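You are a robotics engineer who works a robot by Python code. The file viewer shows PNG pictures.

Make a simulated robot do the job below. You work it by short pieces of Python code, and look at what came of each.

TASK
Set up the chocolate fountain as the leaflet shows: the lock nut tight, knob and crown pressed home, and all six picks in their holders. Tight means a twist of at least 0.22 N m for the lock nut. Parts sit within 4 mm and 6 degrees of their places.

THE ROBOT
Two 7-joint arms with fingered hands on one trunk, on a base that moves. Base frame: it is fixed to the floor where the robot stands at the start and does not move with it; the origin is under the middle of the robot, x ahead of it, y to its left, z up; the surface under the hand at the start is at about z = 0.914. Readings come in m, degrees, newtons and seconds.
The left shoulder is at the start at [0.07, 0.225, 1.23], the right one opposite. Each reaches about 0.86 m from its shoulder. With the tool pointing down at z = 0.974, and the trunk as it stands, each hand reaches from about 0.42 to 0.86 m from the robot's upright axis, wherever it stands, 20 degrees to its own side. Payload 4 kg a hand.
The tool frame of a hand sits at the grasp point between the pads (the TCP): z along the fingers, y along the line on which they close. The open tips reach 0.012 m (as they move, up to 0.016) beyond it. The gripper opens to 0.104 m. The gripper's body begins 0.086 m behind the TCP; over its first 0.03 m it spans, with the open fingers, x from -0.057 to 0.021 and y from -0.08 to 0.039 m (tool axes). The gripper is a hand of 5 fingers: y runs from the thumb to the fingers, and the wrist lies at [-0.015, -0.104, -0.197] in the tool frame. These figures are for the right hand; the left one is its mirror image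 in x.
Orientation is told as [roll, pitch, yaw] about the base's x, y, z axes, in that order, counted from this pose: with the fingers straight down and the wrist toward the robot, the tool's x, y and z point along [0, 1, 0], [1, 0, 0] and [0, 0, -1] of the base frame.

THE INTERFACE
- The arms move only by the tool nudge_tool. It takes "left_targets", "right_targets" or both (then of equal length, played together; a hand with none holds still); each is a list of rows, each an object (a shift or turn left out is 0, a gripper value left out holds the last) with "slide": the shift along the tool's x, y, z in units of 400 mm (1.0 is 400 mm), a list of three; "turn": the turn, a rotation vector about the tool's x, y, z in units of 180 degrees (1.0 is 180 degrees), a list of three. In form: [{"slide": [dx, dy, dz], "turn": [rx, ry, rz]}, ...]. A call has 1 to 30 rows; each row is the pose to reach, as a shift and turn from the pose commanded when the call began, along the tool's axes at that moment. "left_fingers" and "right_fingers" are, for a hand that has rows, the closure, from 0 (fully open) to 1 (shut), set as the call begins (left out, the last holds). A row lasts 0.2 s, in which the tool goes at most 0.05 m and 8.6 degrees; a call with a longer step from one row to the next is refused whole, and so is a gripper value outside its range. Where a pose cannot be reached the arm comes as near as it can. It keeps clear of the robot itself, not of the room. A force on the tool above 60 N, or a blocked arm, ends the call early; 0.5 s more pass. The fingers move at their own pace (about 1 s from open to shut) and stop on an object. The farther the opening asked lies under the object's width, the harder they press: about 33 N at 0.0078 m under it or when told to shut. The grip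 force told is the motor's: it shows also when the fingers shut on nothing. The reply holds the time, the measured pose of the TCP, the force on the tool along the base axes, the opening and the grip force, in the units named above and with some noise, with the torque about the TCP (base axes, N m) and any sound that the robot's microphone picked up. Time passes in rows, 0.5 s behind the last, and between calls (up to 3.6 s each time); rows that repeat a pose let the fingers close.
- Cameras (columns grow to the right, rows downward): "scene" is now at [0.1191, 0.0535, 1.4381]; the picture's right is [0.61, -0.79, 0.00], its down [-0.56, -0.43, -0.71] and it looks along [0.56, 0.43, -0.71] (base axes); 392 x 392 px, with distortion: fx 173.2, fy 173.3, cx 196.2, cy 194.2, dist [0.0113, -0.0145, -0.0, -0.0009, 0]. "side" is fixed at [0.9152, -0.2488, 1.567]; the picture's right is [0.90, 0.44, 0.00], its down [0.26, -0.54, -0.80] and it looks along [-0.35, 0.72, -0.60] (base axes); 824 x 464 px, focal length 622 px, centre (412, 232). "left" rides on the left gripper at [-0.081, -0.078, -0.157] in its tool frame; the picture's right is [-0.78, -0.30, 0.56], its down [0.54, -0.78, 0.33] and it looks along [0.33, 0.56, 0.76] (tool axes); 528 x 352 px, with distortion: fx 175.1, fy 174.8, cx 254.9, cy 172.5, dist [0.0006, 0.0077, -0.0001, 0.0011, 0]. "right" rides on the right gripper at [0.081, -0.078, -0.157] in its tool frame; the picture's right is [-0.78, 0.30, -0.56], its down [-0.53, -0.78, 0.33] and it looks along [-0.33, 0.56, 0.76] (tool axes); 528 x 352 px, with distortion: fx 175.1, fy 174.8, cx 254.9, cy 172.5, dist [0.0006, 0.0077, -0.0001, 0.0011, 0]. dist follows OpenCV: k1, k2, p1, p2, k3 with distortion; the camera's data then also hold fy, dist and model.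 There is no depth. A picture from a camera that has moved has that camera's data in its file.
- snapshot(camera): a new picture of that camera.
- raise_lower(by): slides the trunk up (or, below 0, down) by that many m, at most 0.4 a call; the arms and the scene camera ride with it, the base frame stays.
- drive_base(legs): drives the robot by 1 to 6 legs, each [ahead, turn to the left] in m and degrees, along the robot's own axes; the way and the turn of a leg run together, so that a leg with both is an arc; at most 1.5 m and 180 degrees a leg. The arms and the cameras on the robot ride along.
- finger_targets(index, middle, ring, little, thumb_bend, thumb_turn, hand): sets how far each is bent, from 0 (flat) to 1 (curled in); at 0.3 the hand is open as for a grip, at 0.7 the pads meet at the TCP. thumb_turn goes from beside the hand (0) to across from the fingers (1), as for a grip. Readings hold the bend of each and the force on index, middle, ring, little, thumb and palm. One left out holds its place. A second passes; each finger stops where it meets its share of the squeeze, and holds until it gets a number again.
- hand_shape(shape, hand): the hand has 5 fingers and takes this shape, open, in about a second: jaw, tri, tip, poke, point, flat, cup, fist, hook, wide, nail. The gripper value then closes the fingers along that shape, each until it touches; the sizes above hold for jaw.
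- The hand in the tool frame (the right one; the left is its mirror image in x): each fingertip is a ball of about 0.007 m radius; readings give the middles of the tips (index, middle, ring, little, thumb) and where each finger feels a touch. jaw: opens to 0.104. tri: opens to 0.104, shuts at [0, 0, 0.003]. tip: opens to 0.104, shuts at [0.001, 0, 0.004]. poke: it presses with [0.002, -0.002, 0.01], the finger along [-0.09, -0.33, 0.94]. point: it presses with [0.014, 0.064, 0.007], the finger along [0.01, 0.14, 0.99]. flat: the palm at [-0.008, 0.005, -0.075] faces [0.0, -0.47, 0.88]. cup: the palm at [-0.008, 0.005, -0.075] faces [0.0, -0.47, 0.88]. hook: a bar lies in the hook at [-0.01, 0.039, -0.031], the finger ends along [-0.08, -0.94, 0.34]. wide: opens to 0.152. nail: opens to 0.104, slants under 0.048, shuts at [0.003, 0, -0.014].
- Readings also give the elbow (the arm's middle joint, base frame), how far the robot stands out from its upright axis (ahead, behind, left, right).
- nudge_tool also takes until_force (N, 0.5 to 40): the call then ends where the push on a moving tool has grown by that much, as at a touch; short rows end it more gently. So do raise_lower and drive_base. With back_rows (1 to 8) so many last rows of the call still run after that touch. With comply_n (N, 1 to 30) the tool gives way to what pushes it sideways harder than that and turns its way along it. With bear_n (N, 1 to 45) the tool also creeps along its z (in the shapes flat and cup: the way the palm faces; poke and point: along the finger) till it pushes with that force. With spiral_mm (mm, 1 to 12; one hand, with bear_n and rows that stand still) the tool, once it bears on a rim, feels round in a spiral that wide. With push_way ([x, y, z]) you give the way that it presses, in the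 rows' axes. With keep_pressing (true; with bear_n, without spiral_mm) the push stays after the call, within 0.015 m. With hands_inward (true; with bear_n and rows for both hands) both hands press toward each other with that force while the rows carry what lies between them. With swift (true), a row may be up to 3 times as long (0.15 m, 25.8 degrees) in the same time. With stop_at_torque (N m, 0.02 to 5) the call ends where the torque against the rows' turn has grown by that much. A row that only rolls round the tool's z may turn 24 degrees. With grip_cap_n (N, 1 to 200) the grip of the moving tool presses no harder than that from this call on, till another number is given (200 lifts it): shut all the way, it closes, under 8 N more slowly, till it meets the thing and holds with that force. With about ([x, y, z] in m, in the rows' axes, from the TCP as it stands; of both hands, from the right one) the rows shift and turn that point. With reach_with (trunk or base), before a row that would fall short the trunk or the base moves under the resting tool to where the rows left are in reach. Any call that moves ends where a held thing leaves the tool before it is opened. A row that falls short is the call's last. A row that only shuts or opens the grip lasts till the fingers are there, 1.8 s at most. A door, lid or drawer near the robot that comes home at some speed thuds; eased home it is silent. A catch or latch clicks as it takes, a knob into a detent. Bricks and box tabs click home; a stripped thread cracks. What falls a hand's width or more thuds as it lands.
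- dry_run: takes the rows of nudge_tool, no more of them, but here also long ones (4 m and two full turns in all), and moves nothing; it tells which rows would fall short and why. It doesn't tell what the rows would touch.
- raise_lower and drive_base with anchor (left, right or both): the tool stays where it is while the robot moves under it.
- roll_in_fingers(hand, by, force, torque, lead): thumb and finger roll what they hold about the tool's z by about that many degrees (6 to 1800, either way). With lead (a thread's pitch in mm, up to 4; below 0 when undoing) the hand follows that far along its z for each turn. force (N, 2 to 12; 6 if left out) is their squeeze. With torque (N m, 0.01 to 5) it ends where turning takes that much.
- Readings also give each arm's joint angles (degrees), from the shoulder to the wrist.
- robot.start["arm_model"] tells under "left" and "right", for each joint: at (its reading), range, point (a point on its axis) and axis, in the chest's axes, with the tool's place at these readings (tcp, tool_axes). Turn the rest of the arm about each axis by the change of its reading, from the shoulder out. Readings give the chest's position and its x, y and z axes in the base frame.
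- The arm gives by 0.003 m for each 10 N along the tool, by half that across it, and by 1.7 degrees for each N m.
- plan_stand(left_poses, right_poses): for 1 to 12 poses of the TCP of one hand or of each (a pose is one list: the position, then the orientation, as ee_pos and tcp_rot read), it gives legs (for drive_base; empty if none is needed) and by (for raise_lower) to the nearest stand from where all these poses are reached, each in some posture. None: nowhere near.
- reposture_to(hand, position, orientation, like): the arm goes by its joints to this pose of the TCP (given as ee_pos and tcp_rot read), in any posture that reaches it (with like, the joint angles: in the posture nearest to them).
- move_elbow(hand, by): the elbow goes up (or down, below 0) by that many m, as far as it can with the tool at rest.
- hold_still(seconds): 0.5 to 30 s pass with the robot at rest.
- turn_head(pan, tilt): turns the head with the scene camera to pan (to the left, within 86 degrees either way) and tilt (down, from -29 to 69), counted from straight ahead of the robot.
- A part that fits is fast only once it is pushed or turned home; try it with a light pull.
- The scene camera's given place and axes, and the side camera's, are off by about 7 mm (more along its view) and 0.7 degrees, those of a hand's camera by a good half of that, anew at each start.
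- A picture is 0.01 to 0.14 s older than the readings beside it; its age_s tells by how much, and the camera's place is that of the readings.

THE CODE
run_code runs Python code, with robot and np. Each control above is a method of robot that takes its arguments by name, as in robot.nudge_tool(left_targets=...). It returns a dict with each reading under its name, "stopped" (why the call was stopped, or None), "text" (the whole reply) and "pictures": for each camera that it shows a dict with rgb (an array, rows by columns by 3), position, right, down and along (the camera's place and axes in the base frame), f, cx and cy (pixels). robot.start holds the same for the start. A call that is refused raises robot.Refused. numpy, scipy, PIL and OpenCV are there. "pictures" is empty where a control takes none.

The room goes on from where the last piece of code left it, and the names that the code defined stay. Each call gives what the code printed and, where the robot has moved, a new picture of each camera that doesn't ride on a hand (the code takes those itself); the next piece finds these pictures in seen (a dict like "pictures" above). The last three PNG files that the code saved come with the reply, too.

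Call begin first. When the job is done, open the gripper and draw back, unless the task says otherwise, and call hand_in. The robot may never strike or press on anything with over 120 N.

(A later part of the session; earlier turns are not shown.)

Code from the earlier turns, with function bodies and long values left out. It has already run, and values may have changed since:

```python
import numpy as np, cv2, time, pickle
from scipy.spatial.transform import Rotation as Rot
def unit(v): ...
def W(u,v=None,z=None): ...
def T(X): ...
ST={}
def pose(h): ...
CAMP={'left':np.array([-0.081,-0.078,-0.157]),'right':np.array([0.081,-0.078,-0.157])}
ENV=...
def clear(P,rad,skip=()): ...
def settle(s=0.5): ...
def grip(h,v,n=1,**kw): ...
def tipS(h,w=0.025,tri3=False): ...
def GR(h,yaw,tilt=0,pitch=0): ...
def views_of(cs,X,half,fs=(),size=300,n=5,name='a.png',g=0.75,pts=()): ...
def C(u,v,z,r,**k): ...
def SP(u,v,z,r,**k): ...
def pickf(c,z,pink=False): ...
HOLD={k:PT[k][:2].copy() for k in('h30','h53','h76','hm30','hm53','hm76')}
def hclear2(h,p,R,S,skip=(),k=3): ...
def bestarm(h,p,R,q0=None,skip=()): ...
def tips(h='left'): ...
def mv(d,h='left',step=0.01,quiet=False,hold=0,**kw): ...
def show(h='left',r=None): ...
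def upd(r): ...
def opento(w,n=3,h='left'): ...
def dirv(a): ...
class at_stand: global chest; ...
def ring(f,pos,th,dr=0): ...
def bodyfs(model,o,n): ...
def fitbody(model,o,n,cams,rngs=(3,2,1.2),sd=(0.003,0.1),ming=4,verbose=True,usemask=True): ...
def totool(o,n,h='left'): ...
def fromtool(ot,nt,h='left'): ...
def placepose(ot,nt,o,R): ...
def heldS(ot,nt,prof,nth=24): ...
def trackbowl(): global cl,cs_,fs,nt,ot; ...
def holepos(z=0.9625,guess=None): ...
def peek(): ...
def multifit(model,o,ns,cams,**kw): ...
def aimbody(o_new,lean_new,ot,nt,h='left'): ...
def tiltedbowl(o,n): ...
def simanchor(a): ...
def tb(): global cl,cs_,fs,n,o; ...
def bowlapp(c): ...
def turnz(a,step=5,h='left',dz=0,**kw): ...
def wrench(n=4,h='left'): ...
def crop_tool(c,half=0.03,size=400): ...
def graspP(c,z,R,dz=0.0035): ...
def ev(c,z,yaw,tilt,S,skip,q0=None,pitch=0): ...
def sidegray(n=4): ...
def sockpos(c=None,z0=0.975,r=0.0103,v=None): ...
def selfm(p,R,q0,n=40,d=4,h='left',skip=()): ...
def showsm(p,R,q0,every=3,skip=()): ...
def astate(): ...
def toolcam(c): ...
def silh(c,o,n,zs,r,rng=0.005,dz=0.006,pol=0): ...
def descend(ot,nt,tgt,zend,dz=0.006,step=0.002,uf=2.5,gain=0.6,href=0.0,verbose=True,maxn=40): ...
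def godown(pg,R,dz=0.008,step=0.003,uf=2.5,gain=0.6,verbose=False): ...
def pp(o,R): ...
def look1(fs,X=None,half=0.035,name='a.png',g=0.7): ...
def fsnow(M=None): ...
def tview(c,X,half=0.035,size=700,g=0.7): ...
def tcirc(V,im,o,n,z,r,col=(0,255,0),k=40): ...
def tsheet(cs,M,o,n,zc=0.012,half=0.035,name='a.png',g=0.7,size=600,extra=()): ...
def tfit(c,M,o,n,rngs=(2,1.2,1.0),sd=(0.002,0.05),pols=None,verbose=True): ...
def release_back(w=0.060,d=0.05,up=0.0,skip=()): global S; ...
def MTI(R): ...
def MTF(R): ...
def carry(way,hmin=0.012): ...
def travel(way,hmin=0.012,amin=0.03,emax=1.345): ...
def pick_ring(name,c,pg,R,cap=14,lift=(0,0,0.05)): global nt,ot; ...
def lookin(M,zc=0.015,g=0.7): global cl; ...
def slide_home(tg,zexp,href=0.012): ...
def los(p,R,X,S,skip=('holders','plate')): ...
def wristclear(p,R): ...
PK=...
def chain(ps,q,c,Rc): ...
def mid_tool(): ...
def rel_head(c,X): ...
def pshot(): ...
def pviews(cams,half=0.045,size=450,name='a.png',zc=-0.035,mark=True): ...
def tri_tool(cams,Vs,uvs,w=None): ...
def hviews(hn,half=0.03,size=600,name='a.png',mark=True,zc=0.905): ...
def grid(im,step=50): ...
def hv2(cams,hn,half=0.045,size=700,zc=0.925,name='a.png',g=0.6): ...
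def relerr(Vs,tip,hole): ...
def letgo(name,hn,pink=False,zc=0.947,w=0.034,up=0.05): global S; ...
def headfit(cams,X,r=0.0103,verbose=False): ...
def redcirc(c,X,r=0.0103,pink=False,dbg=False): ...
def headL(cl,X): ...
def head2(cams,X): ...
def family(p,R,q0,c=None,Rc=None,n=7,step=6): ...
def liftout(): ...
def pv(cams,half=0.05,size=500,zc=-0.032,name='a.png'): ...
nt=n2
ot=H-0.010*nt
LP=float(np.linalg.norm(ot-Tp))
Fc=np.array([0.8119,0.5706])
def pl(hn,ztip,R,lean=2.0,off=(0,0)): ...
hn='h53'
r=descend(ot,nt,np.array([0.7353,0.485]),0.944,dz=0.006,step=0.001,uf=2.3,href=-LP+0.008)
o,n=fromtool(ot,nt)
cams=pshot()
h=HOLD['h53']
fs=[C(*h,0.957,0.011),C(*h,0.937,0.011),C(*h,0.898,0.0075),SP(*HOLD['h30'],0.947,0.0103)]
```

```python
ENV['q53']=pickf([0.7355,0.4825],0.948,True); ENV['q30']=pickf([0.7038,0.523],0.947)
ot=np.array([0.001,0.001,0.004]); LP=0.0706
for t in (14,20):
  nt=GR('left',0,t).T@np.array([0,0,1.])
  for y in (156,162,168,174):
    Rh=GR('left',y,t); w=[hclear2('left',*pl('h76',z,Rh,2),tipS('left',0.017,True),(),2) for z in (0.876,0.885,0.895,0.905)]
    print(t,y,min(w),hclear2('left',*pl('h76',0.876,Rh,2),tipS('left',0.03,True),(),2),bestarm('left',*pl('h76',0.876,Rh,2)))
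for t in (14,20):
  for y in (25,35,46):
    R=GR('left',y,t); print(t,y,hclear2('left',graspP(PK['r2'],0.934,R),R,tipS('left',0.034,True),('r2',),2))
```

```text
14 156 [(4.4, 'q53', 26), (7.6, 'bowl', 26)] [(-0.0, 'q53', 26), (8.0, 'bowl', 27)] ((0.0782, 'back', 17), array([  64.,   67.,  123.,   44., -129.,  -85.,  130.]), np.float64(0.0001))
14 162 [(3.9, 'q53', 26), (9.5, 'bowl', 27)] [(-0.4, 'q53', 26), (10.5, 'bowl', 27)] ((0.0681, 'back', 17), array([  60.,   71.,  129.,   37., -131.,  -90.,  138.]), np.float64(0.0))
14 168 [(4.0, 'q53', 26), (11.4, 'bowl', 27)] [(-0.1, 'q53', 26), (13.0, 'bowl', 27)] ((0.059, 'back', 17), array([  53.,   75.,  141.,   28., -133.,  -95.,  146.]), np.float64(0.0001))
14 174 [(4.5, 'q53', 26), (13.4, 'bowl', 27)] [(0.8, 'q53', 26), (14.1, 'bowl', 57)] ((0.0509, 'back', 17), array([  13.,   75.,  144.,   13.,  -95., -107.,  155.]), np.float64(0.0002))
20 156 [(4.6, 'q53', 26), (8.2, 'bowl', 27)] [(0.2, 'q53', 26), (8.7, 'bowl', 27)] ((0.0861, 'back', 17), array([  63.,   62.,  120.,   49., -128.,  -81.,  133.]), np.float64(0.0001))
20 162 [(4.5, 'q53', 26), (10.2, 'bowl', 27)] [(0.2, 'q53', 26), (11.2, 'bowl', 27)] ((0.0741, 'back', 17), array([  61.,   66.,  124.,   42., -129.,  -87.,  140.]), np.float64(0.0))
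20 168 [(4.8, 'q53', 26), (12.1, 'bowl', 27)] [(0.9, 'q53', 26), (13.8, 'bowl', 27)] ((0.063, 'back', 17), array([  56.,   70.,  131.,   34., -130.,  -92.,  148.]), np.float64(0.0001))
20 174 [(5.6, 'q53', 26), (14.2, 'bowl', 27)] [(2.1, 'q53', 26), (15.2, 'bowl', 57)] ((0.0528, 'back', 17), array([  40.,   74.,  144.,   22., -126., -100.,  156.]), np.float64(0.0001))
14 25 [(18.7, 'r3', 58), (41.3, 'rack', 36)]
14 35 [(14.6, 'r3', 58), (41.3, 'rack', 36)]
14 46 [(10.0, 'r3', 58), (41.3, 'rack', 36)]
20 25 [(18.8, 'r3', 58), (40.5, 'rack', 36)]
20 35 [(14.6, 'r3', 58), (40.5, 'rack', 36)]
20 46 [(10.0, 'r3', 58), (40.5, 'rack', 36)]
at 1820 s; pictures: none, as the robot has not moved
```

```python
rs=[]
for t in (10,16,22,28):
 for pi in (0,10,20,30):
  nt=GR('left',0,t,pi).T@np.array([0,0,1.])
  for y in (132,140,148,156,164):
    Rh=GR('left',y,t,pi); w=min([hclear2('left',*pl('h76',z,Rh,2),tipS('left',0.017,True),(),1)[0] for z in (0.876,0.885,0.895,0.905)])
    w2=hclear2('left',*pl('h76',0.876,Rh,2),tipS('left',0.028,True),(),1)[0]; a=bestarm('left',*pl('h76',0.876,Rh,2))
    if a[2]<0.001 and a[0][0]>0.04: rs.append((min(w[0],w2[0]),(y,t,pi),w,w2,a[0],a[1].astype(int).tolist()))
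rs.sort(key=lambda r:-r[0])
for r in rs[:14]: print(r)
```

```text
(2.1, (164, 28, 0), (5.5, 'q53', 26), (2.1, 'q53', 26), (0.077, 'back', 17), [58, 62, 122, 44, -128, -85, 147])
(1.9, (148, 16, 0), (2.9, 'bowl', 28), (1.9, 'q53', 34), (0.0962, 'back', 17), [66, 61, 118, 54, -127, -77, 122])
(1.7, (148, 22, 0), (3.5, 'bowl', 28), (1.7, 'q53', 26), (0.1064, 'back', 17), [65, 57, 117, 59, -126, -73, 125])
(1.5, (148, 28, 0), (3.8, 'bowl', 28), (1.5, 'q53', 26), (0.1161, 'back', 17), [63, 53, 116, 62, -125, -69, 129])
(1.4, (148, 10, 0), (2.4, 'bowl', 28), (1.4, 'q53', 34), (0.0856, 'back', 17), [66, 66, 121, 48, -129, -81, 120])
(1.3, (156, 28, 0), (4.9, 'q53', 26), (1.3, 'q53', 26), (0.0961, 'back', 17), [61, 57, 118, 54, -127, -77, 138])
(1.2, (164, 22, 0), (4.8, 'q53', 26), (1.2, 'q53', 26), (0.072, 'back', 17), [59, 66, 125, 41, -129, -88, 144])
(1.0, (156, 22, 0), (4.7, 'q53', 26), (1.0, 'q53', 26), (0.0886, 'back', 17), [63, 61, 120, 51, -127, -80, 134])
(0.7, (156, 16, 0), (4.5, 'q53', 26), (0.7, 'q53', 26), (0.0808, 'back', 17), [64, 65, 122, 46, -129, -84, 131])
(0.5, (156, 10, 0), (4.3, 'bowl', 28), (0.5, 'q53', 26), (0.0726, 'back', 17), [63, 70, 127, 40, -131, -88, 129])
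(0.5, (164, 16, 0), (4.1, 'q53', 26), (0.5, 'q53', 26), (0.0668, 'back', 17), [59, 70, 130, 36, -130, -91, 141])
(-0.3, (164, 10, 0), (3.5, 'q53', 26), (-0.3, 'q53', 26), (0.0613, 'back', 17), [55, 76, 141, 29, -134, -94, 140])
(-0.4, (140, 28, 0), (2.2, 'bowl', 28), (-0.4, 'q53', 34), (0.1368, 'back', 17), [65, 49, 115, 70, -123, -61, 120])
(-0.7, (140, 22, 0), (1.9, 'bowl', 28), (-0.7, 'q53', 34), (0.125, 'back', 17), [67, 53, 115, 66, -124, -65, 116])
at 1820 s; pictures: none, as the robot has not moved
```

```python
for tr in (True,False):
  rs=[]
  for t in (10,16,22,28):
   for pi in (0,-8,-16,-24):
    nt=GR('left',0,t,pi).T@np.array([0,0,1.])
    for y in (140,148,156,164):
      Rh=GR('left',y,t,pi); w=min([hclear2('left',*pl('h76',z,Rh,2),tipS('left',0.017,tr),(),1)[0] for z in (0.876,0.885,0.895,0.905)])
      w2=hclear2('left',*pl('h76',0.876,Rh,2),tipS('left',0.028,tr),(),1)[0]; a=bestarm('left',*pl('h76',0.876,Rh,2))
      if a[2]<0.001 and a[0][0]>0.04: rs.append((min(w[0],w2[0]),(y,t,pi),w,w2,a[0],a[1].astype(int).tolist()))
  rs.sort(key=lambda r:-r[0]); print(tr)
  for r in rs[:9]: print(r)
```

```text
True
(5.5, (148, 28, -16), (5.5, 'bowl', 28), (7.5, 'bowl', 28), (0.0631, 'back', 17), [48, 62, 128, 32, -137, -92, 145])
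(5.1, (156, 28, -8), (6.4, 'bowl', 28), (5.1, 'q53', 27), (0.0681, 'back', 17), [53, 62, 125, 38, -133, -89, 146])
(5.1, (164, 28, -8), (8.5, 'bowl', 28), (5.1, 'q53', 27), (0.0489, 'back', 17), [37, 71, 143, 18, -132, -101, 158])
(5.0, (156, 22, -8), (5.9, 'bowl', 28), (5.0, 'q53', 27), (0.0613, 'back', 17), [52, 67, 130, 33, -134, -92, 143])
(4.9, (140, 28, -24), (4.9, 'bowl', 28), (5.6, 'bowl', 28), (0.0623, 'back', 17), [43, 61, 130, 27, -140, -95, 144])
(4.7, (156, 16, -8), (5.5, 'bowl', 28), (4.7, 'q53', 26), (0.0542, 'back', 17), [48, 72, 139, 26, -136, -96, 141])
(4.7, (148, 22, -16), (4.7, 'bowl', 28), (7.0, 'bowl', 28), (0.0552, 'back', 17), [45, 66, 134, 26, -138, -96, 142])
(4.5, (148, 28, -8), (4.5, 'bowl', 28), (5.2, 'q53', 26), (0.089, 'back', 17), [58, 56, 120, 50, -131, -79, 137])
(4.4, (156, 10, -8), (5.1, 'bowl', 28), (4.4, 'q53', 26), (0.0472, 'back', 17), [11, 75, 144, 7, -101, -107, 142])
False
(8.8, (140, 22, -24), (11.9, 'bowl', 28), (8.8, 'q53', 27), (0.0543, 'back', 17), [38, 65, 137, 20, -140, -99, 141])
(8.5, (140, 28, -24), (12.5, 'bowl', 28), (8.5, 'q53', 27), (0.0623, 'back', 17), [43, 61, 130, 27, -140, -95, 144])
(8.4, (164, 28, -8), (11.5, 'q53', 26), (8.4, 'q53', 27), (0.0489, 'back', 17), [37, 71, 143, 18, -132, -101, 158])
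(7.1, (140, 10, -16), (10.4, 'bowl', 28), (7.1, 'q53', 27), (0.0559, 'back', 17), [49, 68, 136, 28, -141, -93, 126])
(7.1, (148, 28, -16), (10.8, 'q53', 26), (7.1, 'q53', 27), (0.0631, 'back', 17), [48, 62, 128, 32, -137, -92, 145])
(7.0, (148, 22, -16), (10.7, 'q53', 26), (7.0, 'q53', 27), (0.0552, 'back', 17), [45, 66, 134, 26, -138, -96, 142])
(6.9, (148, 16, -16), (10.6, 'q53', 26), (6.9, 'q53', 27), (0.0471, 'back', 17), [29, 71, 144, 13, -130, -103, 140])
(6.7, (140, 16, -16), (10.1, 'q53', 26), (6.7, 'q53', 27), (0.0663, 'back', 17), [54, 63, 128, 37, -140, -88, 129])
(6.5, (140, 22, -16), (9.6, 'q53', 26), (6.5, 'q53', 27), (0.0764, 'back', 17), [55, 59, 124, 42, -138, -84, 132])
at 1820 s; pictures: none, as the robot has not moved
```

```python
opento(0.036,2); S=tipS('left',0.036,True)
Rg=GR('left',40,22,-4); Xh=np.r_[PK['r2'],0.934]; GP3=np.array([-0.0003,0.001,0.0045]); pg=W(Xh)-Rg@GP3
travel([(W(0.735,0.38,1.03),GR('left',128,14)),(W(0.77,0.22,1.03),GR('left',85,18)),(pg+[0,0,0.07],GR('left',55,22,-4)),(pg+[0,0,0.04],Rg)],emax=1.29)
cams=pshot(); P,r=head2(cams,Xh); print(P,r,head2(cams,np.r_[PK['r3'],0.934]))
views_of(cams,Xh,0.05,[SP(*Xh,0.0103)],500,2,pts=tips()[[0,1,4]])
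```

```text
[0.735 0.38  1.03 ] hand (0.0451, 'q53', 36) arm (0.1287, 'shelf') obj (9,) err 0.0 [81, 39, 97, 89, -118, -69, 88] min|q6| 69
[0.77 0.22 1.03] hand (0.0964, 'q53', 28) arm (0.1297, 'shelf') obj (9,) err 0.0 [88, 15, 99, 103, -105, -45, 57] min|q6| 45
[0.796 0.122 1.008] hand (0.0561, 'r2', 36) arm (0.1498, 'shelf') obj (9,) err 0.0 [91, 9, 107, 105, -78, -28, 20] min|q6| 28
[0.796 0.122 0.978] hand (0.029, 'r2', 36) arm (0.1368, 'cstuff') obj (9,) err 0.0 [81, 10, 106, 107, -47, -40, -11] min|q6| 29
   stand [  0.038   0.221 -76.4     1.267] elb [0.543 0.028 1.234] (0.1277, 'shelf', 15) [82, 40, 97, 89, -119, -68, 88]
   stand [  0.038   0.221 -76.4     1.27 ] elb [ 0.445 -0.069  1.259] (0.1432, 'shelf', 17) [89, 16, 99, 103, -105, -44, 57]
   stand [  0.038   0.221 -76.4     1.272] elb [ 0.411 -0.089  1.272] (0.1807, 'cstuff', 8) [92, 9, 108, 105, -77, -27, 18]
   stand [  0.038   0.221 -76.4     1.268] elb [ 0.415 -0.085  1.216] (0.1394, 'cstuff', 7) [82, 10, 106, 108, -48, -40, -12]
[t=1831.2] T[0.7955 0.1221 0.9789] rpy[-22.1  -3.5  41.7] F[-0.3  0.6 -0.4] M[ 0.02 -0.03  0.02] w=0.0347 g=0.1 ff=[0.1, 0.0, 0.0, 0.1, 0.0, 0.0] q=[82, 10, 106, 108, -48, -40, -12]
[0.7985 0.1212 0.9334] [0. 0.] (array([0.7971, 0.0814, 0.9337]), array([0.0003, 0.0003]))
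at 1833 s; pictures: scene, side, a.png
```

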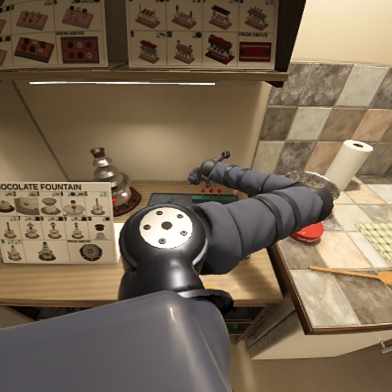

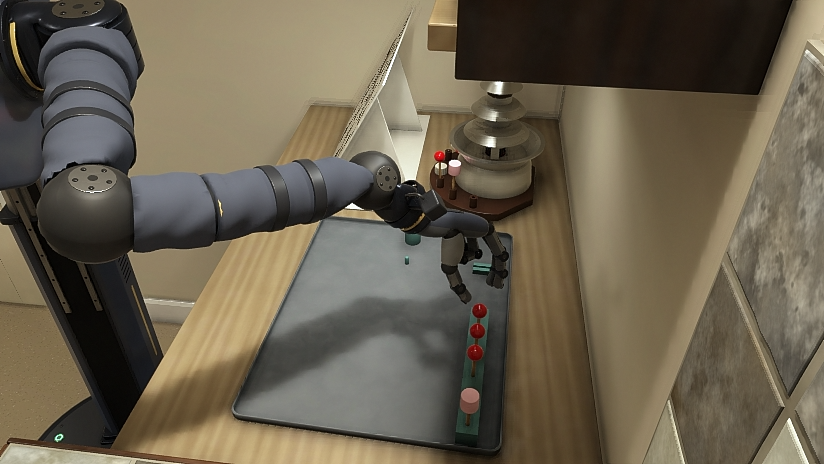

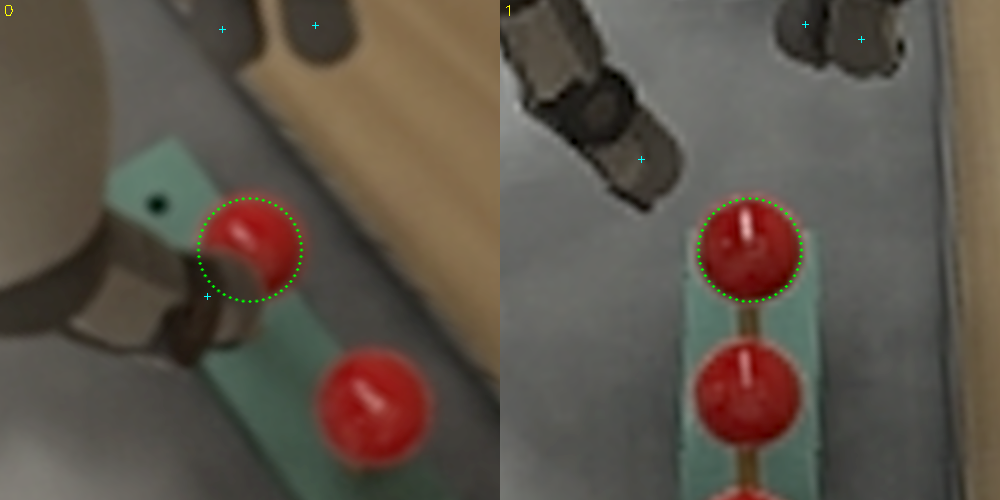

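```python
def vis(p,R,X,S,skip=('holders','plate')):
    """clearance of the sight line from the hand camera to X (table frame): to the hand, to the room"""
    cam=CAMP['left']; Xt=R.T@(W(X)-p); d=Xt-cam; L=np.linalg.norm(d); d=d/L
    Sx=S[np.linalg.norm(S[:,:3]-cam,axis=1)>0.06]; t=np.clip((Sx[:,:3]-cam)@d,0,L); dh=(np.linalg.norm(cam+t[:,None]*d-Sx[:,:3],axis=1)-Sx[:,3]).min()
    P=T((cam+np.linspace(0.03,L-0.012,60)[:,None]*d)@R.T+p); return round(dh*1000,1),round(clear(P,0,skip)[0]*1000,1)
def pl2(hn,ztip,R,lean=2.0,side=0.0):
    h=HOLD[hn]; rad=unit(h-Fc); tg_=unit(T(R[:,1])[:2]); l=rad*np.sin(np.radians(lean))-tg_*np.sin(np.radians(side)); up=W(np.r_[l,np.sqrt(1-l@l)])
    a=R@nt; ax=np.cross(a,up); s=np.linalg.norm(ax); R2=(Rot.from_rotvec(ax/s*np.arcsin(s)).as_matrix() if s>1e-9 else np.eye(3))@R
    return W(np.r_[h,ztip])-R2@(ot-nt*LP),R2
ot=np.array([0.001,0.001,0.004])
# check on the two poses already used
nt=GR('left',0,7,0).T@np.array([0,0,1.]); print('h53',vis(*pl2('h53',0.9,GR('left',147,7),2.5),np.r_[HOLD['h53'],0.898],tipS('left',0.017,True),('holders','plate','q53')))
nt=GR('left',0,14.5,3).T@np.array([0,0,1.]); print('h30',vis(*pl2('h30',0.9,GR('left',114,14.5,3),0),np.r_[HOLD['h30'],0.898],tipS('left',0.017),('holders','plate','q30')))
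for tr in (True,False):
  rs=[]
  for t in (0,5,10,14):
   for pi in (5,0,-6,-12):
    nt=GR('left',0,t,pi).T@np.array([0,0,1.])
    for y in (148,156,164,172):
      Rh=GR('left',y,t,pi); S1=tipS('left',0.017,tr); w=min([hclear2('left',*pl2('h76',z,Rh,2.3,1.5),S1,(),1)[0] for z in (0.88,0.89,0.9)])
      w2=hclear2('left',*pl2('h76',0.88,Rh,2.3,1.5),tipS('left',0.027,tr),(),1)[0]; a=bestarm('left',*pl2('h76',0.88,Rh,2.3,1.5),q0=np.array([60,66,124,42,-129,-87,140.]))
      v=vis(*pl2('h76',0.9,Rh,2.3,1.5),np.r_[HOLD['h76'],0.898],S1)
      if a[2]<0.001 and a[0][0]>0.04 and v[0]>1 and v[1]>0: rs.append((min(w[0],w2[0]),(y,t,pi),w,w2,v,a[0][0],a[1].astype(int).tolist()))
  rs.sort(key=lambda r:-r[0]); print(tr)
  for r in rs[:7]: print(r)
```

```text
h53 (np.float64(11.3), 3.7)
h30 (np.float64(4.3), 10.1)
True
(5.2, (164, 14, 0), (6.7, 'bowl', 28), (5.2, 'q53', 26), (np.float64(5.7), 12.5), 0.0588, [54, 73, 135, 30, -131, -95, 142])
(5.2, (156, 14, -6), (5.2, 'bowl', 28), (7.1, 'bowl', 27), (np.float64(8.7), 16.9), 0.0525, [47, 72, 139, 25, -134, -97, 139])
(4.9, (156, 10, -6), (4.9, 'bowl', 28), (6.2, 'bowl', 27), (np.float64(11.3), 13.8), 0.0475, [27, 75, 144, 15, -118, -104, 138])
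(4.8, (156, 14, 0), (4.8, 'bowl', 28), (5.6, 'q53', 26), (np.float64(5.7), 16.1), 0.0723, [62, 67, 124, 41, -130, -87, 131])
(4.7, (164, 10, 0), (6.5, 'bowl', 28), (4.7, 'q53', 26), (np.float64(8.8), 9.1), 0.0551, [44, 76, 144, 24, -128, -99, 141])
(4.6, (156, 5, 0), (4.6, 'bowl', 28), (5.1, 'q53', 26), (np.float64(12.9), 8.7), 0.0597, [54, 76, 139, 29, -133, -95, 130])
(4.6, (156, 10, 0), (4.6, 'bowl', 28), (5.4, 'q53', 26), (np.float64(8.8), 12.9), 0.0668, [60, 71, 128, 37, -130, -90, 130])
False
(9.2, (148, 10, -12), (12.3, 'bowl', 28), (9.2, 'q53', 27), (np.float64(14.4), 20.2), 0.0448, [18, 74, 144, 7, -115, -106, 137])
(9.2, (148, 14, -12), (12.5, 'bowl', 28), (9.2, 'q53', 27), (np.float64(11.7), 22.6), 0.0507, [45, 70, 138, 24, -137, -97, 135])
(8.1, (156, 14, -6), (11.1, 'q53', 26), (8.1, 'q53', 27), (np.float64(8.7), 16.9), 0.0525, [47, 72, 139, 25, -134, -97, 139])
(7.9, (156, 10, -6), (10.9, 'q53', 26), (7.9, 'q53', 27), (np.float64(11.3), 13.8), 0.0475, [27, 75, 144, 15, -118, -104, 138])
(7.6, (148, 5, -6), (10.5, 'q53', 26), (7.6, 'q53', 26), (np.float64(14.9), 14.9), 0.0532, [47, 74, 141, 25, -136, -96, 127])
(7.5, (148, 10, -6), (10.4, 'q53', 26), (7.5, 'q53', 26), (np.float64(11.3), 18.3), 0.0618, [56, 69, 129, 34, -134, -91, 127])
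(7.4, (148, 14, -6), (10.3, 'q53', 26), (7.4, 'q53', 26), (np.float64(8.7), 21.1), 0.0684, [59, 66, 125, 40, -133, -87, 128])
at 1833 s; pictures: none, as the robot has not moved
```

```python
Rg=GR('left',38,14,-3); Xh=np.array([0.7983,0.121,0.9337]); pg=W(Xh)-Rg@GP3
travel([(pg+[0,0,0.035],Rg)],emax=1.29); upd(robot.move_elbow(hand='left',by=0.03)); astate()
godown(pg,Rg,dz=0.012,step=0.004); cams=pshot(); P,r=head2(cams,Xh); c=cams[0]; print(P,r,c['tR'].T@(W(P)-c['tp']),headL(c,Xh)); show()
views_of(cams,Xh,0.04,[SP(*Xh,0.0103)],600,2,pts=tips()[[0,1,4]])
```

```text
[0.796 0.121 0.973] hand (0.0255, 'r2', 36) arm (0.1428, 'cstuff') obj (9,) err 0.0 [84, 12, 106, 103, -60, -38, -9] min|q6| 38
   stand [  0.038   0.221 -76.4     1.266] elb [ 0.425 -0.082  1.229] (0.149, 'cstuff', 7) [84, 12, 106, 104, -60, -38, -10]
[t=1835.3] T[0.7968 0.1217 0.9716] rpy[-13.9  -3.2  38.1] F[0.2 0.  0.6] M[-0.01 -0.02 -0.01] w=0.0347 g=0.1 ff=[0.0, 0.1, 0.1, 0.0, 0.1, 0.1] q=[84, 12, 106, 104, -60, -38, -10]
   stand [  0.038   0.221 -76.4     1.27 ] elb [ 0.436 -0.077  1.261] (0.1725, 'cstuff', 8) [89, 13, 110, 103, -60, -32, -15]
  end err [ 0.7  0.3 -0.4]
[0.7984 0.1192 0.9351] [0.0004 0.0004] [-0.0021  0.0009  0.004 ] (array([0.7984, 0.1196, 0.9337]), array([-0.0014,  0.001 ,  0.0053]), np.float64(0.29931683345779236))
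[t=1843.7] T[0.7957 0.1209 0.9384] rpy[-13.9  -3.3  38.1] F[-0.8 -0.2 -0.5] M[ 0.01 -0.   -0.01] w=0.0347 g=0.0 ff=[0.0, 0.0, 0.0, 0.1, 0.1, 0.0] q=[84, 14, 113, 101, -55, -32, -16]
at 1844 s; pictures: scene, side, a.png
```

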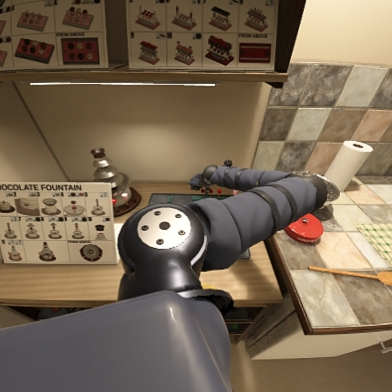

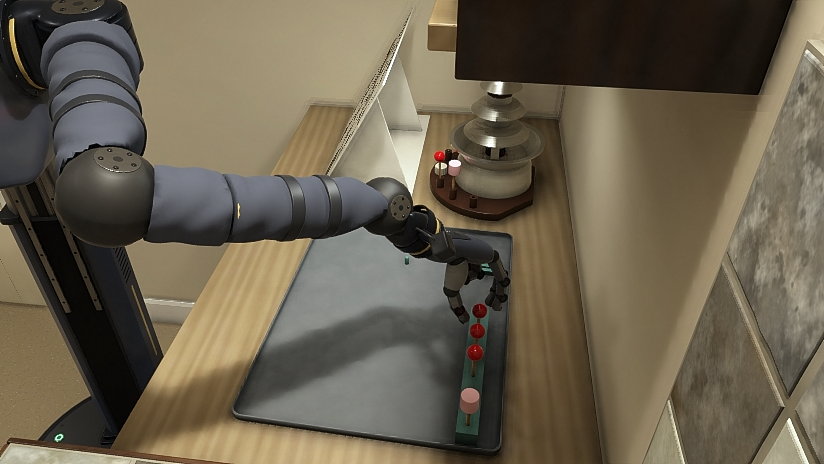

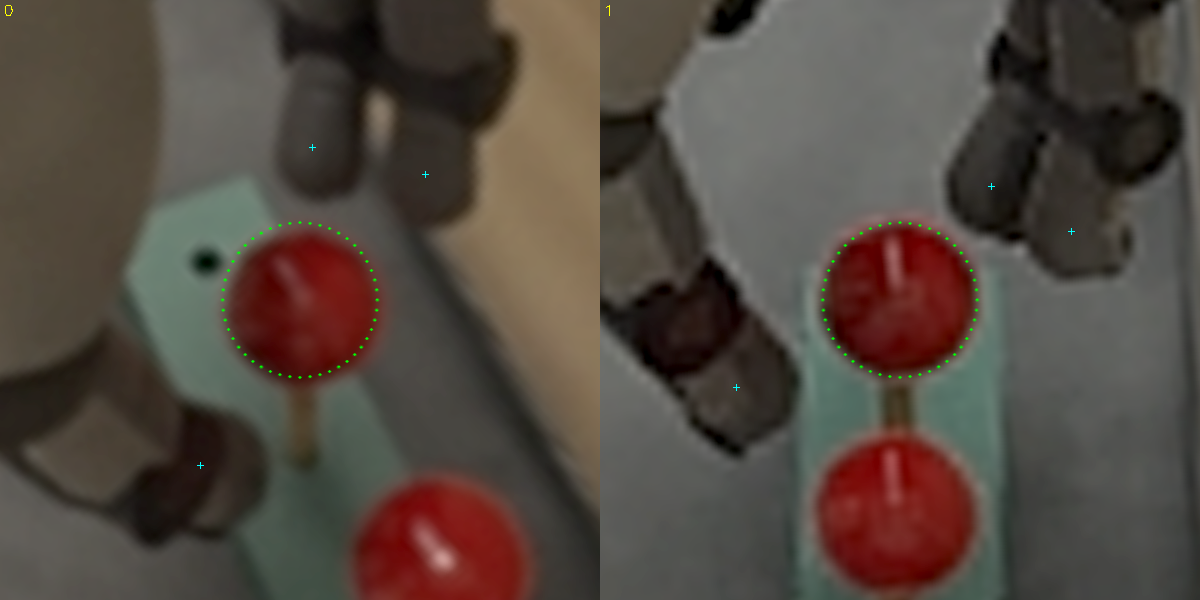

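```python
grip('left',0.76,2,grip_cap_n=7); grip('left',1.0,6,grip_cap_n=7); settle(); show(); settle(2); show()
cams=pshot(); c=cams[0]; print(headL(c,Xh))
views_of(cams,Xh,0.04,[SP(*Xh,0.0103)],600,2,pts=tips()[[0,1,4]])
```

```text
[t=1847.5] T[0.7955 0.1225 0.9387] rpy[-13.9  -3.3  38.1] F[-1.  -0.1  1.1] M[0.   0.01 0.02] w=0.0139 g=5.3 ff=[2.4, 2.4, 0.1, 0.0, 4.5, 0.0] q=[85, 14, 113, 101, -55, -32, -16]
   >> ['left_touch: [[-0.0057, 0.0094, 0.0041], [0.0047, 0.01, 0.006], -, -, [-0.0008, -0.0093, 0.0047]]']
[t=1849.5] T[0.7955 0.1225 0.9388] rpy[-13.9  -3.3  38.1] F[ 0.5 -0.4  1.3] M[ 0.01 -0.01  0.  ] w=0.0139 g=5.3 ff=[2.3, 2.4, 0.0, 0.0, 4.6, 0.0] q=[85, 14, 113, 101, -55, -32, -16]
   >> ['left_touch: [[-0.0059, 0.0091, 0.0048], [0.0049, 0.0101, 0.0064], -, -, [-0.0005, -0.0091, 0.005]]']
(array([0.8002, 0.1211, 0.9337]), array([-0.0026,  0.0025,  0.006 ]), np.float64(0.24849015691915297))
at 1851 s; pictures: scene, side, a.png
```

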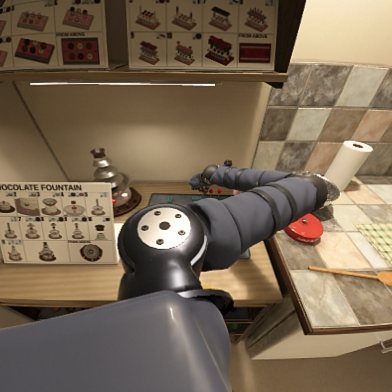

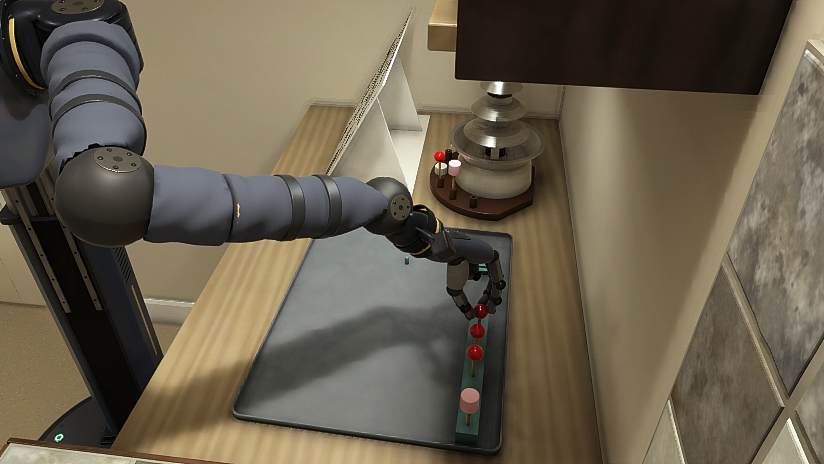

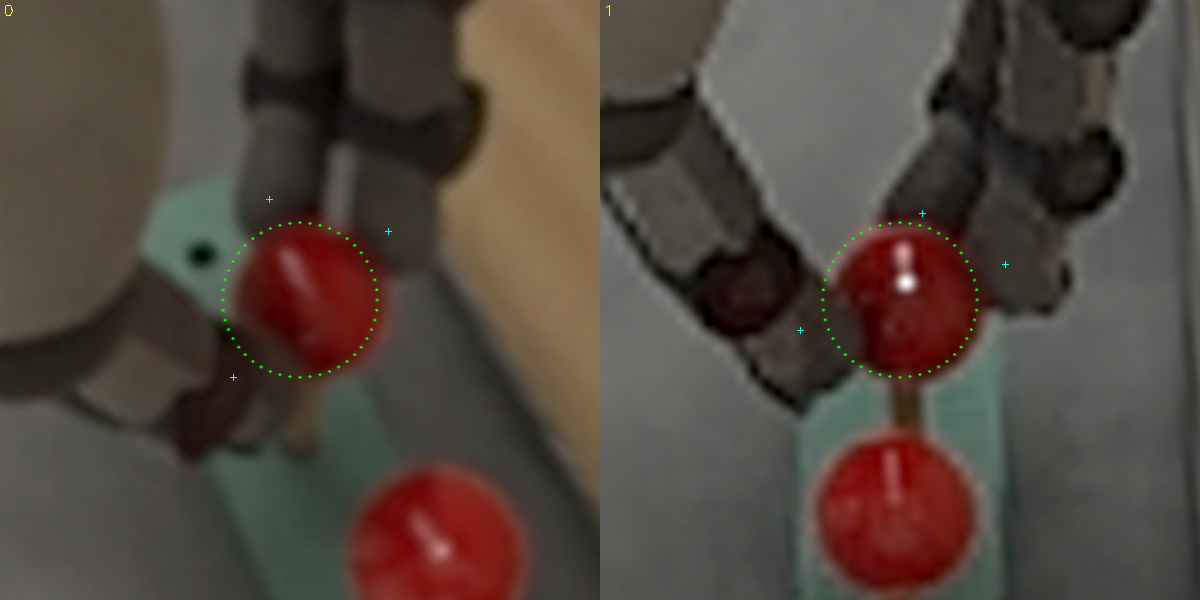

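```python
def touchz(n=4):
    a=[]
    for i in range(n):
        settle(); a.append([t if t is not None else [np.nan]*3 for t in ST['left_touch']])
    return (np.nanmean(np.array(a)[:,[0,1,4]],0)*1000).round(1).tolist(),ST['left_width'],ST['left_finger forces']
print(touchz())
mv([0,0,0.007],step=0.0015,hold=1); print(touchz()); settle(6); print(touchz())
cams=pshot(); c=cams[0]; X2=Xh+[0.001,0,0.007]; print(head2(cams,X2))
views_of(cams,X2,0.04,[SP(*X2,0.0103)],600,2,pts=tips()[[0,1,4]])
```

```text
([[-5.9, 10.2, 3.9], [5.9, 8.8, 5.0], [-0.5, -8.7, 5.2]], 0.0148, [3.4, 2.1, 0.2, 0.1, 5.7, 0.0])
[t=1854.8] T[0.7945 0.1227 0.9459] rpy[-13.9  -3.3  38.1] F[ 0.1  0.7 -0.7] M[-0.01  0.03 -0.01] w=0.014 g=7.2 ff=[3.7, 2.9, 0.0, 0.0, 4.3, 0.0] q=[86, 13, 113, 102, -56, -32, -16]
   >> ['left_touch: [[-0.006, 0.0093, 0.0037], [0.005, 0.0084, 0.0069], -, -, [-0.0007, -0.008, 0.0049]]']
([[-6.1, 9.8, 3.9], [5.0, 9.4, 6.8], [-0.2, -7.7, 5.2]], 0.014, [3.7, 3.0, 0.0, 0.0, 4.3, 0.1])
([[-7.4, 10.1, 4.1], [5.0, 9.0, 7.3], [-1.2, -8.0, 4.9]], 0.0125, [3.3, 2.3, 0.1, 0.0, 4.6, 0.0])
(array([0.8004, 0.1217, 0.9362]), array([0., 0.]))
at 1867 s; pictures: scene, side, a.png
```

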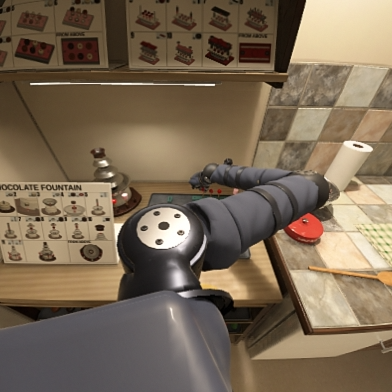

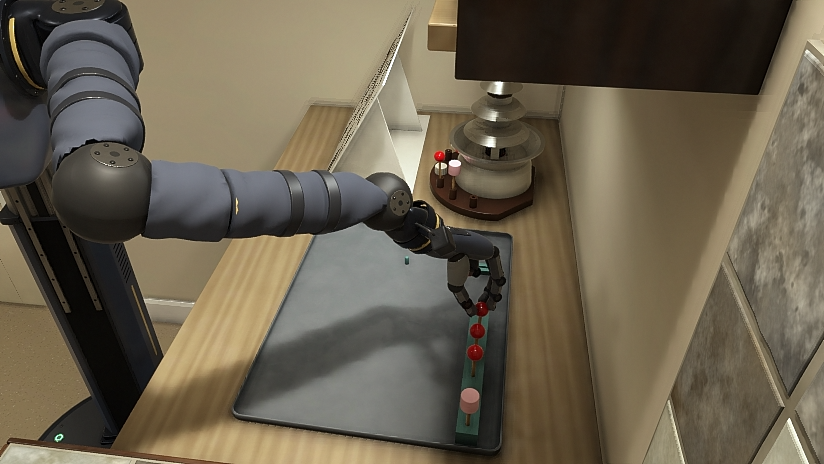

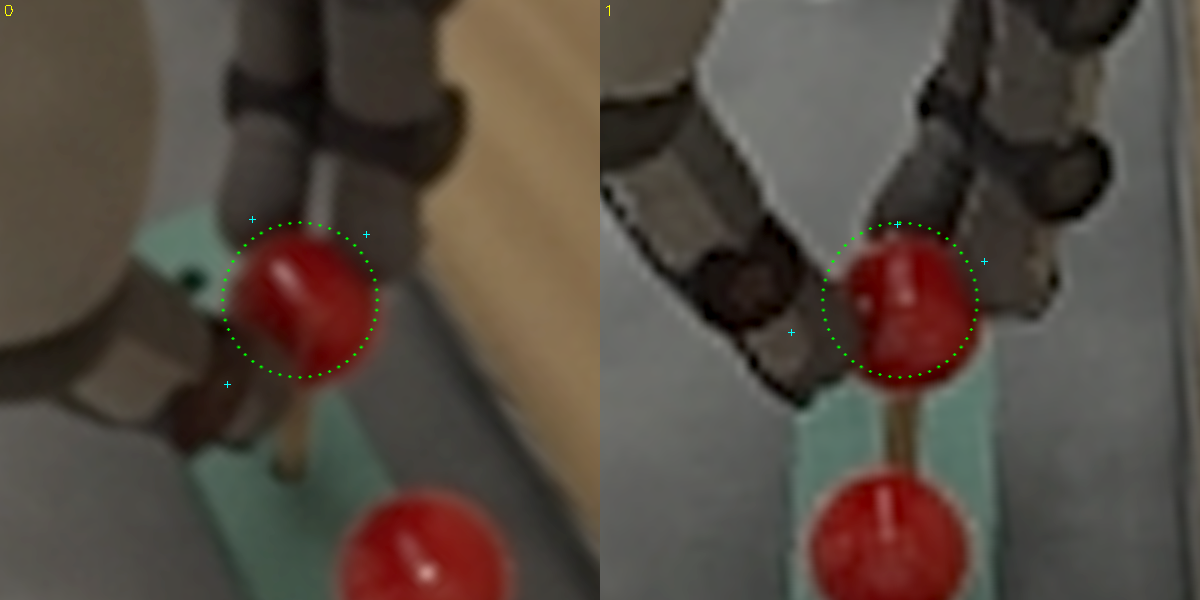

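```python
mv([0.0005,-0.0005,-0.003],step=0.001,until_force=2.3,quiet=True)
opento(0.022,2); opento(0.034,2); settle(); show()
cams=pshot(); print(head2(cams,Xh))
def centre(Xh,GP,tol=0.0007,n=4,up=0.0):
    for i in range(n):
        cams=pshot(); c=cams[0]; P,ot_,sc=headL(c,Xh); e=c['tR']@(ot_-GP); print('  head in tool',(ot_*1000).round(1),'TCP z',T(c['tp'])[2].round(4))
        if np.abs(ot_-GP).max()<tol: break
        if i<n-1: mv(T(e)*0.9,step=0.0015,hold=1,quiet=True,until_force=2.5)
    return cams
GP3=np.array([-0.002,0.0018,0.004])
cams=centre(Xh,GP3)
views_of(cams,Xh,0.04,[SP(*Xh,0.0103)],600,2,pts=tips()[[0,1,4]])
```

```text
[t=1870.7] T[0.7957 0.1208 0.9435] rpy[-13.9  -3.2  38.1] F[-0.2  0.2  0.5] M[ 0.02 -0.04  0.02] w=0.0336 g=0.1 ff=[0.1, 0.0, 0.0, 0.0, 0.0, 0.0] q=[85, 13, 113, 101, -55, -32, -16]
(array([0.8005, 0.1182, 0.9345]), array([0.0001, 0.0001]))
  head in tool [-2.2  2.2 10.8] TCP z 0.9435
  head in tool [-2.8  0.4  3.1] TCP z 0.936
  head in tool [-0.7  2.   5.4] TCP z 0.9387
  head in tool [-2.   2.1  4.5] TCP z 0.9375
at 1884 s; pictures: scene, side, a.png
```

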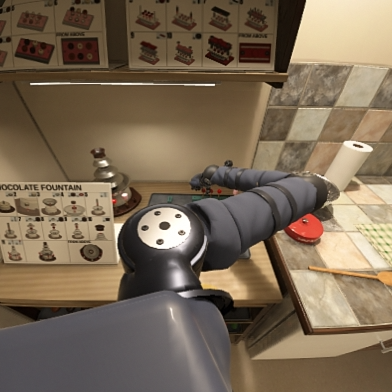

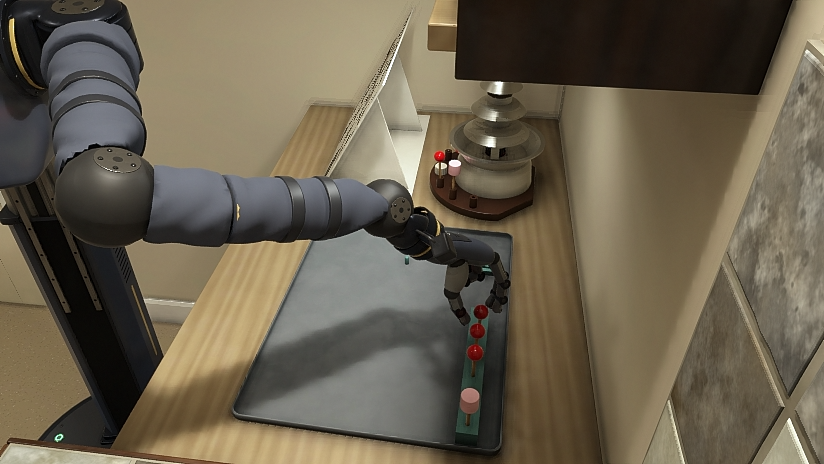

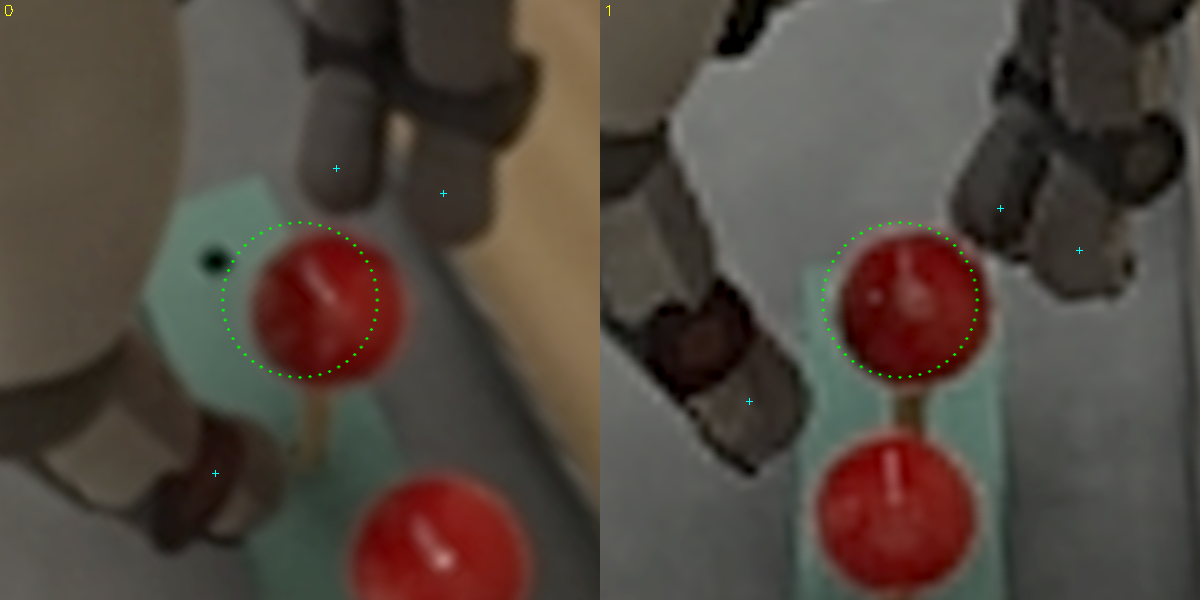

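```python
grip('left',0.76,2,grip_cap_n=7); grip('left',1.0,6,grip_cap_n=7); print(touchz()); show()
mv([-0.0008,0.0008,0.008],step=0.002,hold=1,quiet=True); print(touchz()); settle(6); print(touchz())
cams=pshot(); c=cams[0]; X2=Xh+[0.001,-0.001,0.008]; P,r=head2(cams,X2); print(P,r,c['tR'].T@(W(P)-c['tp']))
views_of(cams,X2,0.04,[SP(*X2,0.0103)],600,2,pts=tips()[[0,1,4]])
```

```text
([[-5.9, 9.2, 4.2], [6.0, 9.0, 3.1], [-0.2, -11.0, 4.0]], 0.0166, [3.4, 2.5, 0.1, 0.0, 5.7, 0.1])
[t=1889.2] T[0.7969 0.1199 0.937 ] rpy[-13.9  -3.2  38.1] F[0.6 0.4 0.7] M[0.02 0.   0.01] w=0.0166 g=7.0 ff=[3.4, 2.5, 0.1, 0.0, 5.7, 0.1] q=[84, 14, 113, 101, -55, -31, -15]
   >> ['left_touch: [[-0.0062, 0.009, 0.0045], [0.0063, 0.0094, 0.0034], -, -, [-0.0008, -0.012, 0.0039]]']
([[-5.9, 9.0, 5.1], [7.1, 8.9, 4.2], [-0.2, -10.2, 5.0]], 0.0146, [3.2, 2.9, 0.0, 0.0, 6.3, 0.0])
([[-6.1, 8.9, 4.9], [6.2, 9.9, 4.2], [0.0, -10.0, 5.2]], 0.0143, [3.7, 3.6, 0.0, 0.1, 6.5, 0.0])
[0.7994 0.1191 0.9429] [0.0004 0.0004] [-0.0027  0.0013  0.0014]
at 1903 s; pictures: scene, side, a.png
```

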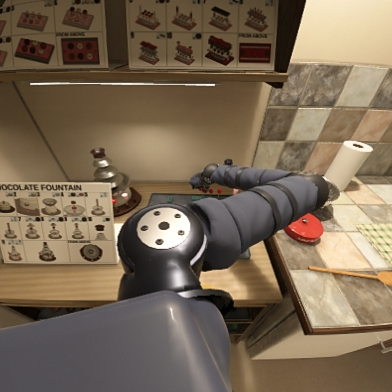

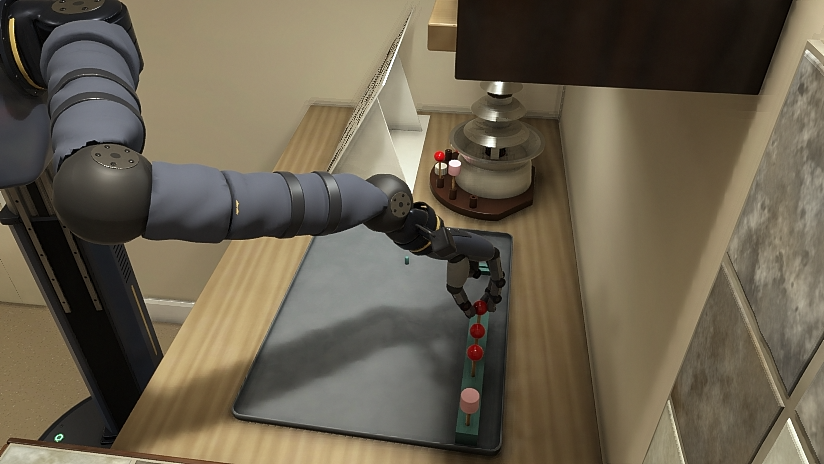

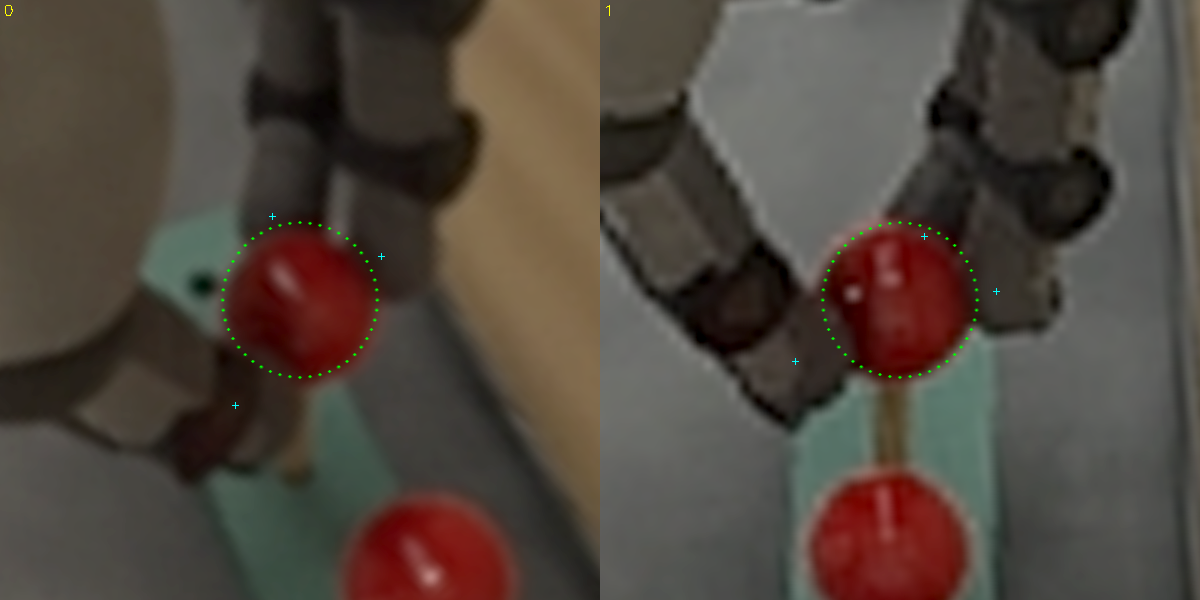

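```python
mv([0,0,0.007],step=0.002,hold=1,quiet=True); print(touchz(6)); settle(15); print(touchz(6)); print(np.array(ST['left_fingertips'])[[0,1,4]])
```

```text
([[-5.8, 9.0, 4.8], [6.2, 10.1, 4.2], [0.4, -9.9, 4.0]], 0.0151, [4.0, 3.1, 0.1, 0.0, 5.9, 0.0])
([[-6.2, 7.9, 3.8], [7.0, 9.0, 4.2], [0.0, -11.2, 4.1]], 0.016, [3.1, 3.5, 0.1, 0.0, 5.9, 0.1])
[[-0.008   0.0137  0.0038]
 [ 0.0091  0.0135  0.0038]
 [ 0.0004 -0.0159  0.0015]]
at 1925 s; pictures: scene, side
```

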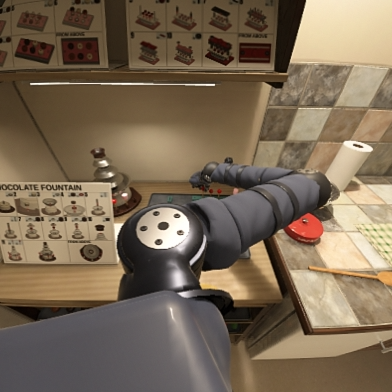

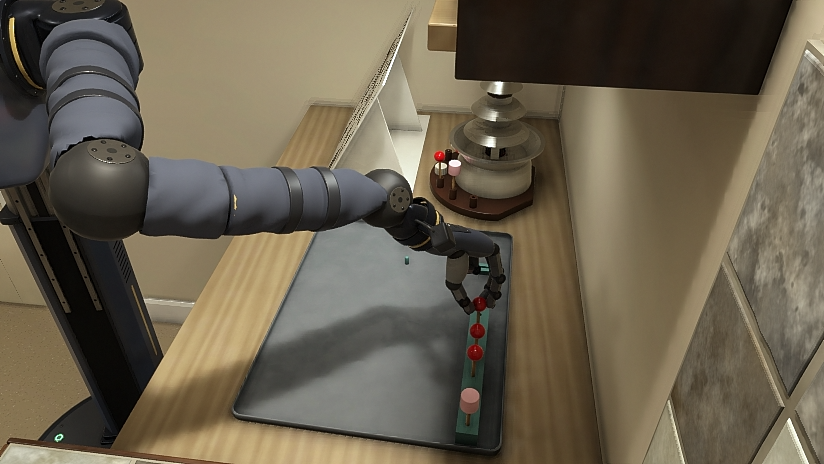

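```python
ENV.pop('r2',None)
mv([0,0,0.015],step=0.004,until_force=4,quiet=True); mv([0,0,0.05],step=0.008,quiet=True); settle(); show()
ot=np.array([-0.001,0.001,0.004]); nt=pose('left')[1].T@np.array([0,0,1.]); LP=0.0706
PROFR=[(0.002,-0.0696),(0.002,-0.055),(0.002,-0.04),(0.002,-0.025),(0.0103,0),(0.007,0.007),(0.007,-0.007)]
HS=heldS(ot,nt,PROFR,12); S=tipS('left',0.017,True)
carry([(W(0.75,0.16,1.02),GR('left',42,14,-3))]); cA=pshot()
carry([(W(0.74,0.2,1.02),GR('left',80,14,-3)),(W(0.75,0.22,1.02),GR('left',125,14,-3))]); cB=pshot()
cams=cA+cB; Vs=pv(cams); print(touchz())
```

```text
[t=1928.5] T[0.796  0.1223 1.0153] rpy[-13.9  -3.3  38.1] F[ 0.4  0.7 -0.9] M[-0.02  0.02  0.01] w=0.016 g=6.4 ff=[3.1, 3.6, 0.0, 0.0, 5.7, 0.1] q=[94, 12, 106, 106, -66, -35, -13]
   >> ['left_touch: [[-0.006, 0.0079, 0.0039], [0.0064, 0.0091, 0.0026], -, -, [0.0, -0.011, 0.0036]]']
[0.75 0.16 1.02] hand (0.0726, 'r3', 58) arm (0.168, 'shelf') obj (0.0361, 'r3') err 0.0002 [94, 10, 105, 117, -60, -38, -19] min|q6| 35
   stand [  0.038   0.221 -76.4     1.267] elb [ 0.42  -0.089  1.29 ] (0.1803, 'shelf', 17) [95, 10, 105, 117, -61, -37, -19]
[t=1930.7] T[0.7489 0.1573 1.021 ] rpy[-14.1  -2.7  42.9] F[ 0.5  0.2 -0.1] M[0. 0. 0.] w=0.0154 g=7.3 ff=[2.5, 3.6, 0.0, 0.1, 5.4, 0.0] q=[95, 10, 105, 117, -61, -37, -19]
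   >> ['left_touch: [[-0.006, 0.0087, 0.0055], [0.006, 0.0085, 0.0032], -, -, [0.0014, -0.0098, 0.0042]]']
[0.74 0.2  1.02] hand (0.1052, 'r3', 58) arm (0.1639, 'shelf') obj (0.0628, 'rack') err 0.0 [91, 10, 102, 108, -110, -41, 56] min|q6| 25
[0.75 0.22 1.02] hand (0.1082, 'back', 13) arm (0.1421, 'shelf') obj (0.0628, 'rack') err 0.0 [82, 24, 96, 81, -125, -81, 106] min|q6| 44
   stand [  0.038   0.221 -76.4     1.264] elb [ 0.421 -0.087  1.266] (0.1649, 'shelf', 17) [91, 10, 102, 108, -110, -41, 56]
   stand [  0.038   0.221 -76.4     1.272] elb [ 0.487 -0.04   1.222] (0.1407, 'shelf', 15) [81, 24, 96, 81, -124, -81, 106]
[t=1939.3] T[0.7503 0.2213 1.0205] rpy[-14.2  -3.  125.8] F[-0.1  0.3 -0.1] M[ 0.02 -0.03 -0.01] w=0.0156 g=7.4 ff=[3.3, 3.1, 0.0, 0.0, 5.6, 0.1] q=[81, 24, 96, 81, -124, -81, 106]
   >> ['left_touch: [[-0.0065, 0.0079, 0.0046], [0.0062, 0.0085, 0.003], -, -, [0.0015, -0.0093, 0.0044]]']
([[-5.6, 9.2, 5.1], [6.0, 9.3, 2.8], [0.2, -9.9, 4.1]], 0.0143, [3.9, 3.0, 0.0, 0.1, 5.8, 0.0])
at 1943 s; pictures: scene, side, a.png
```

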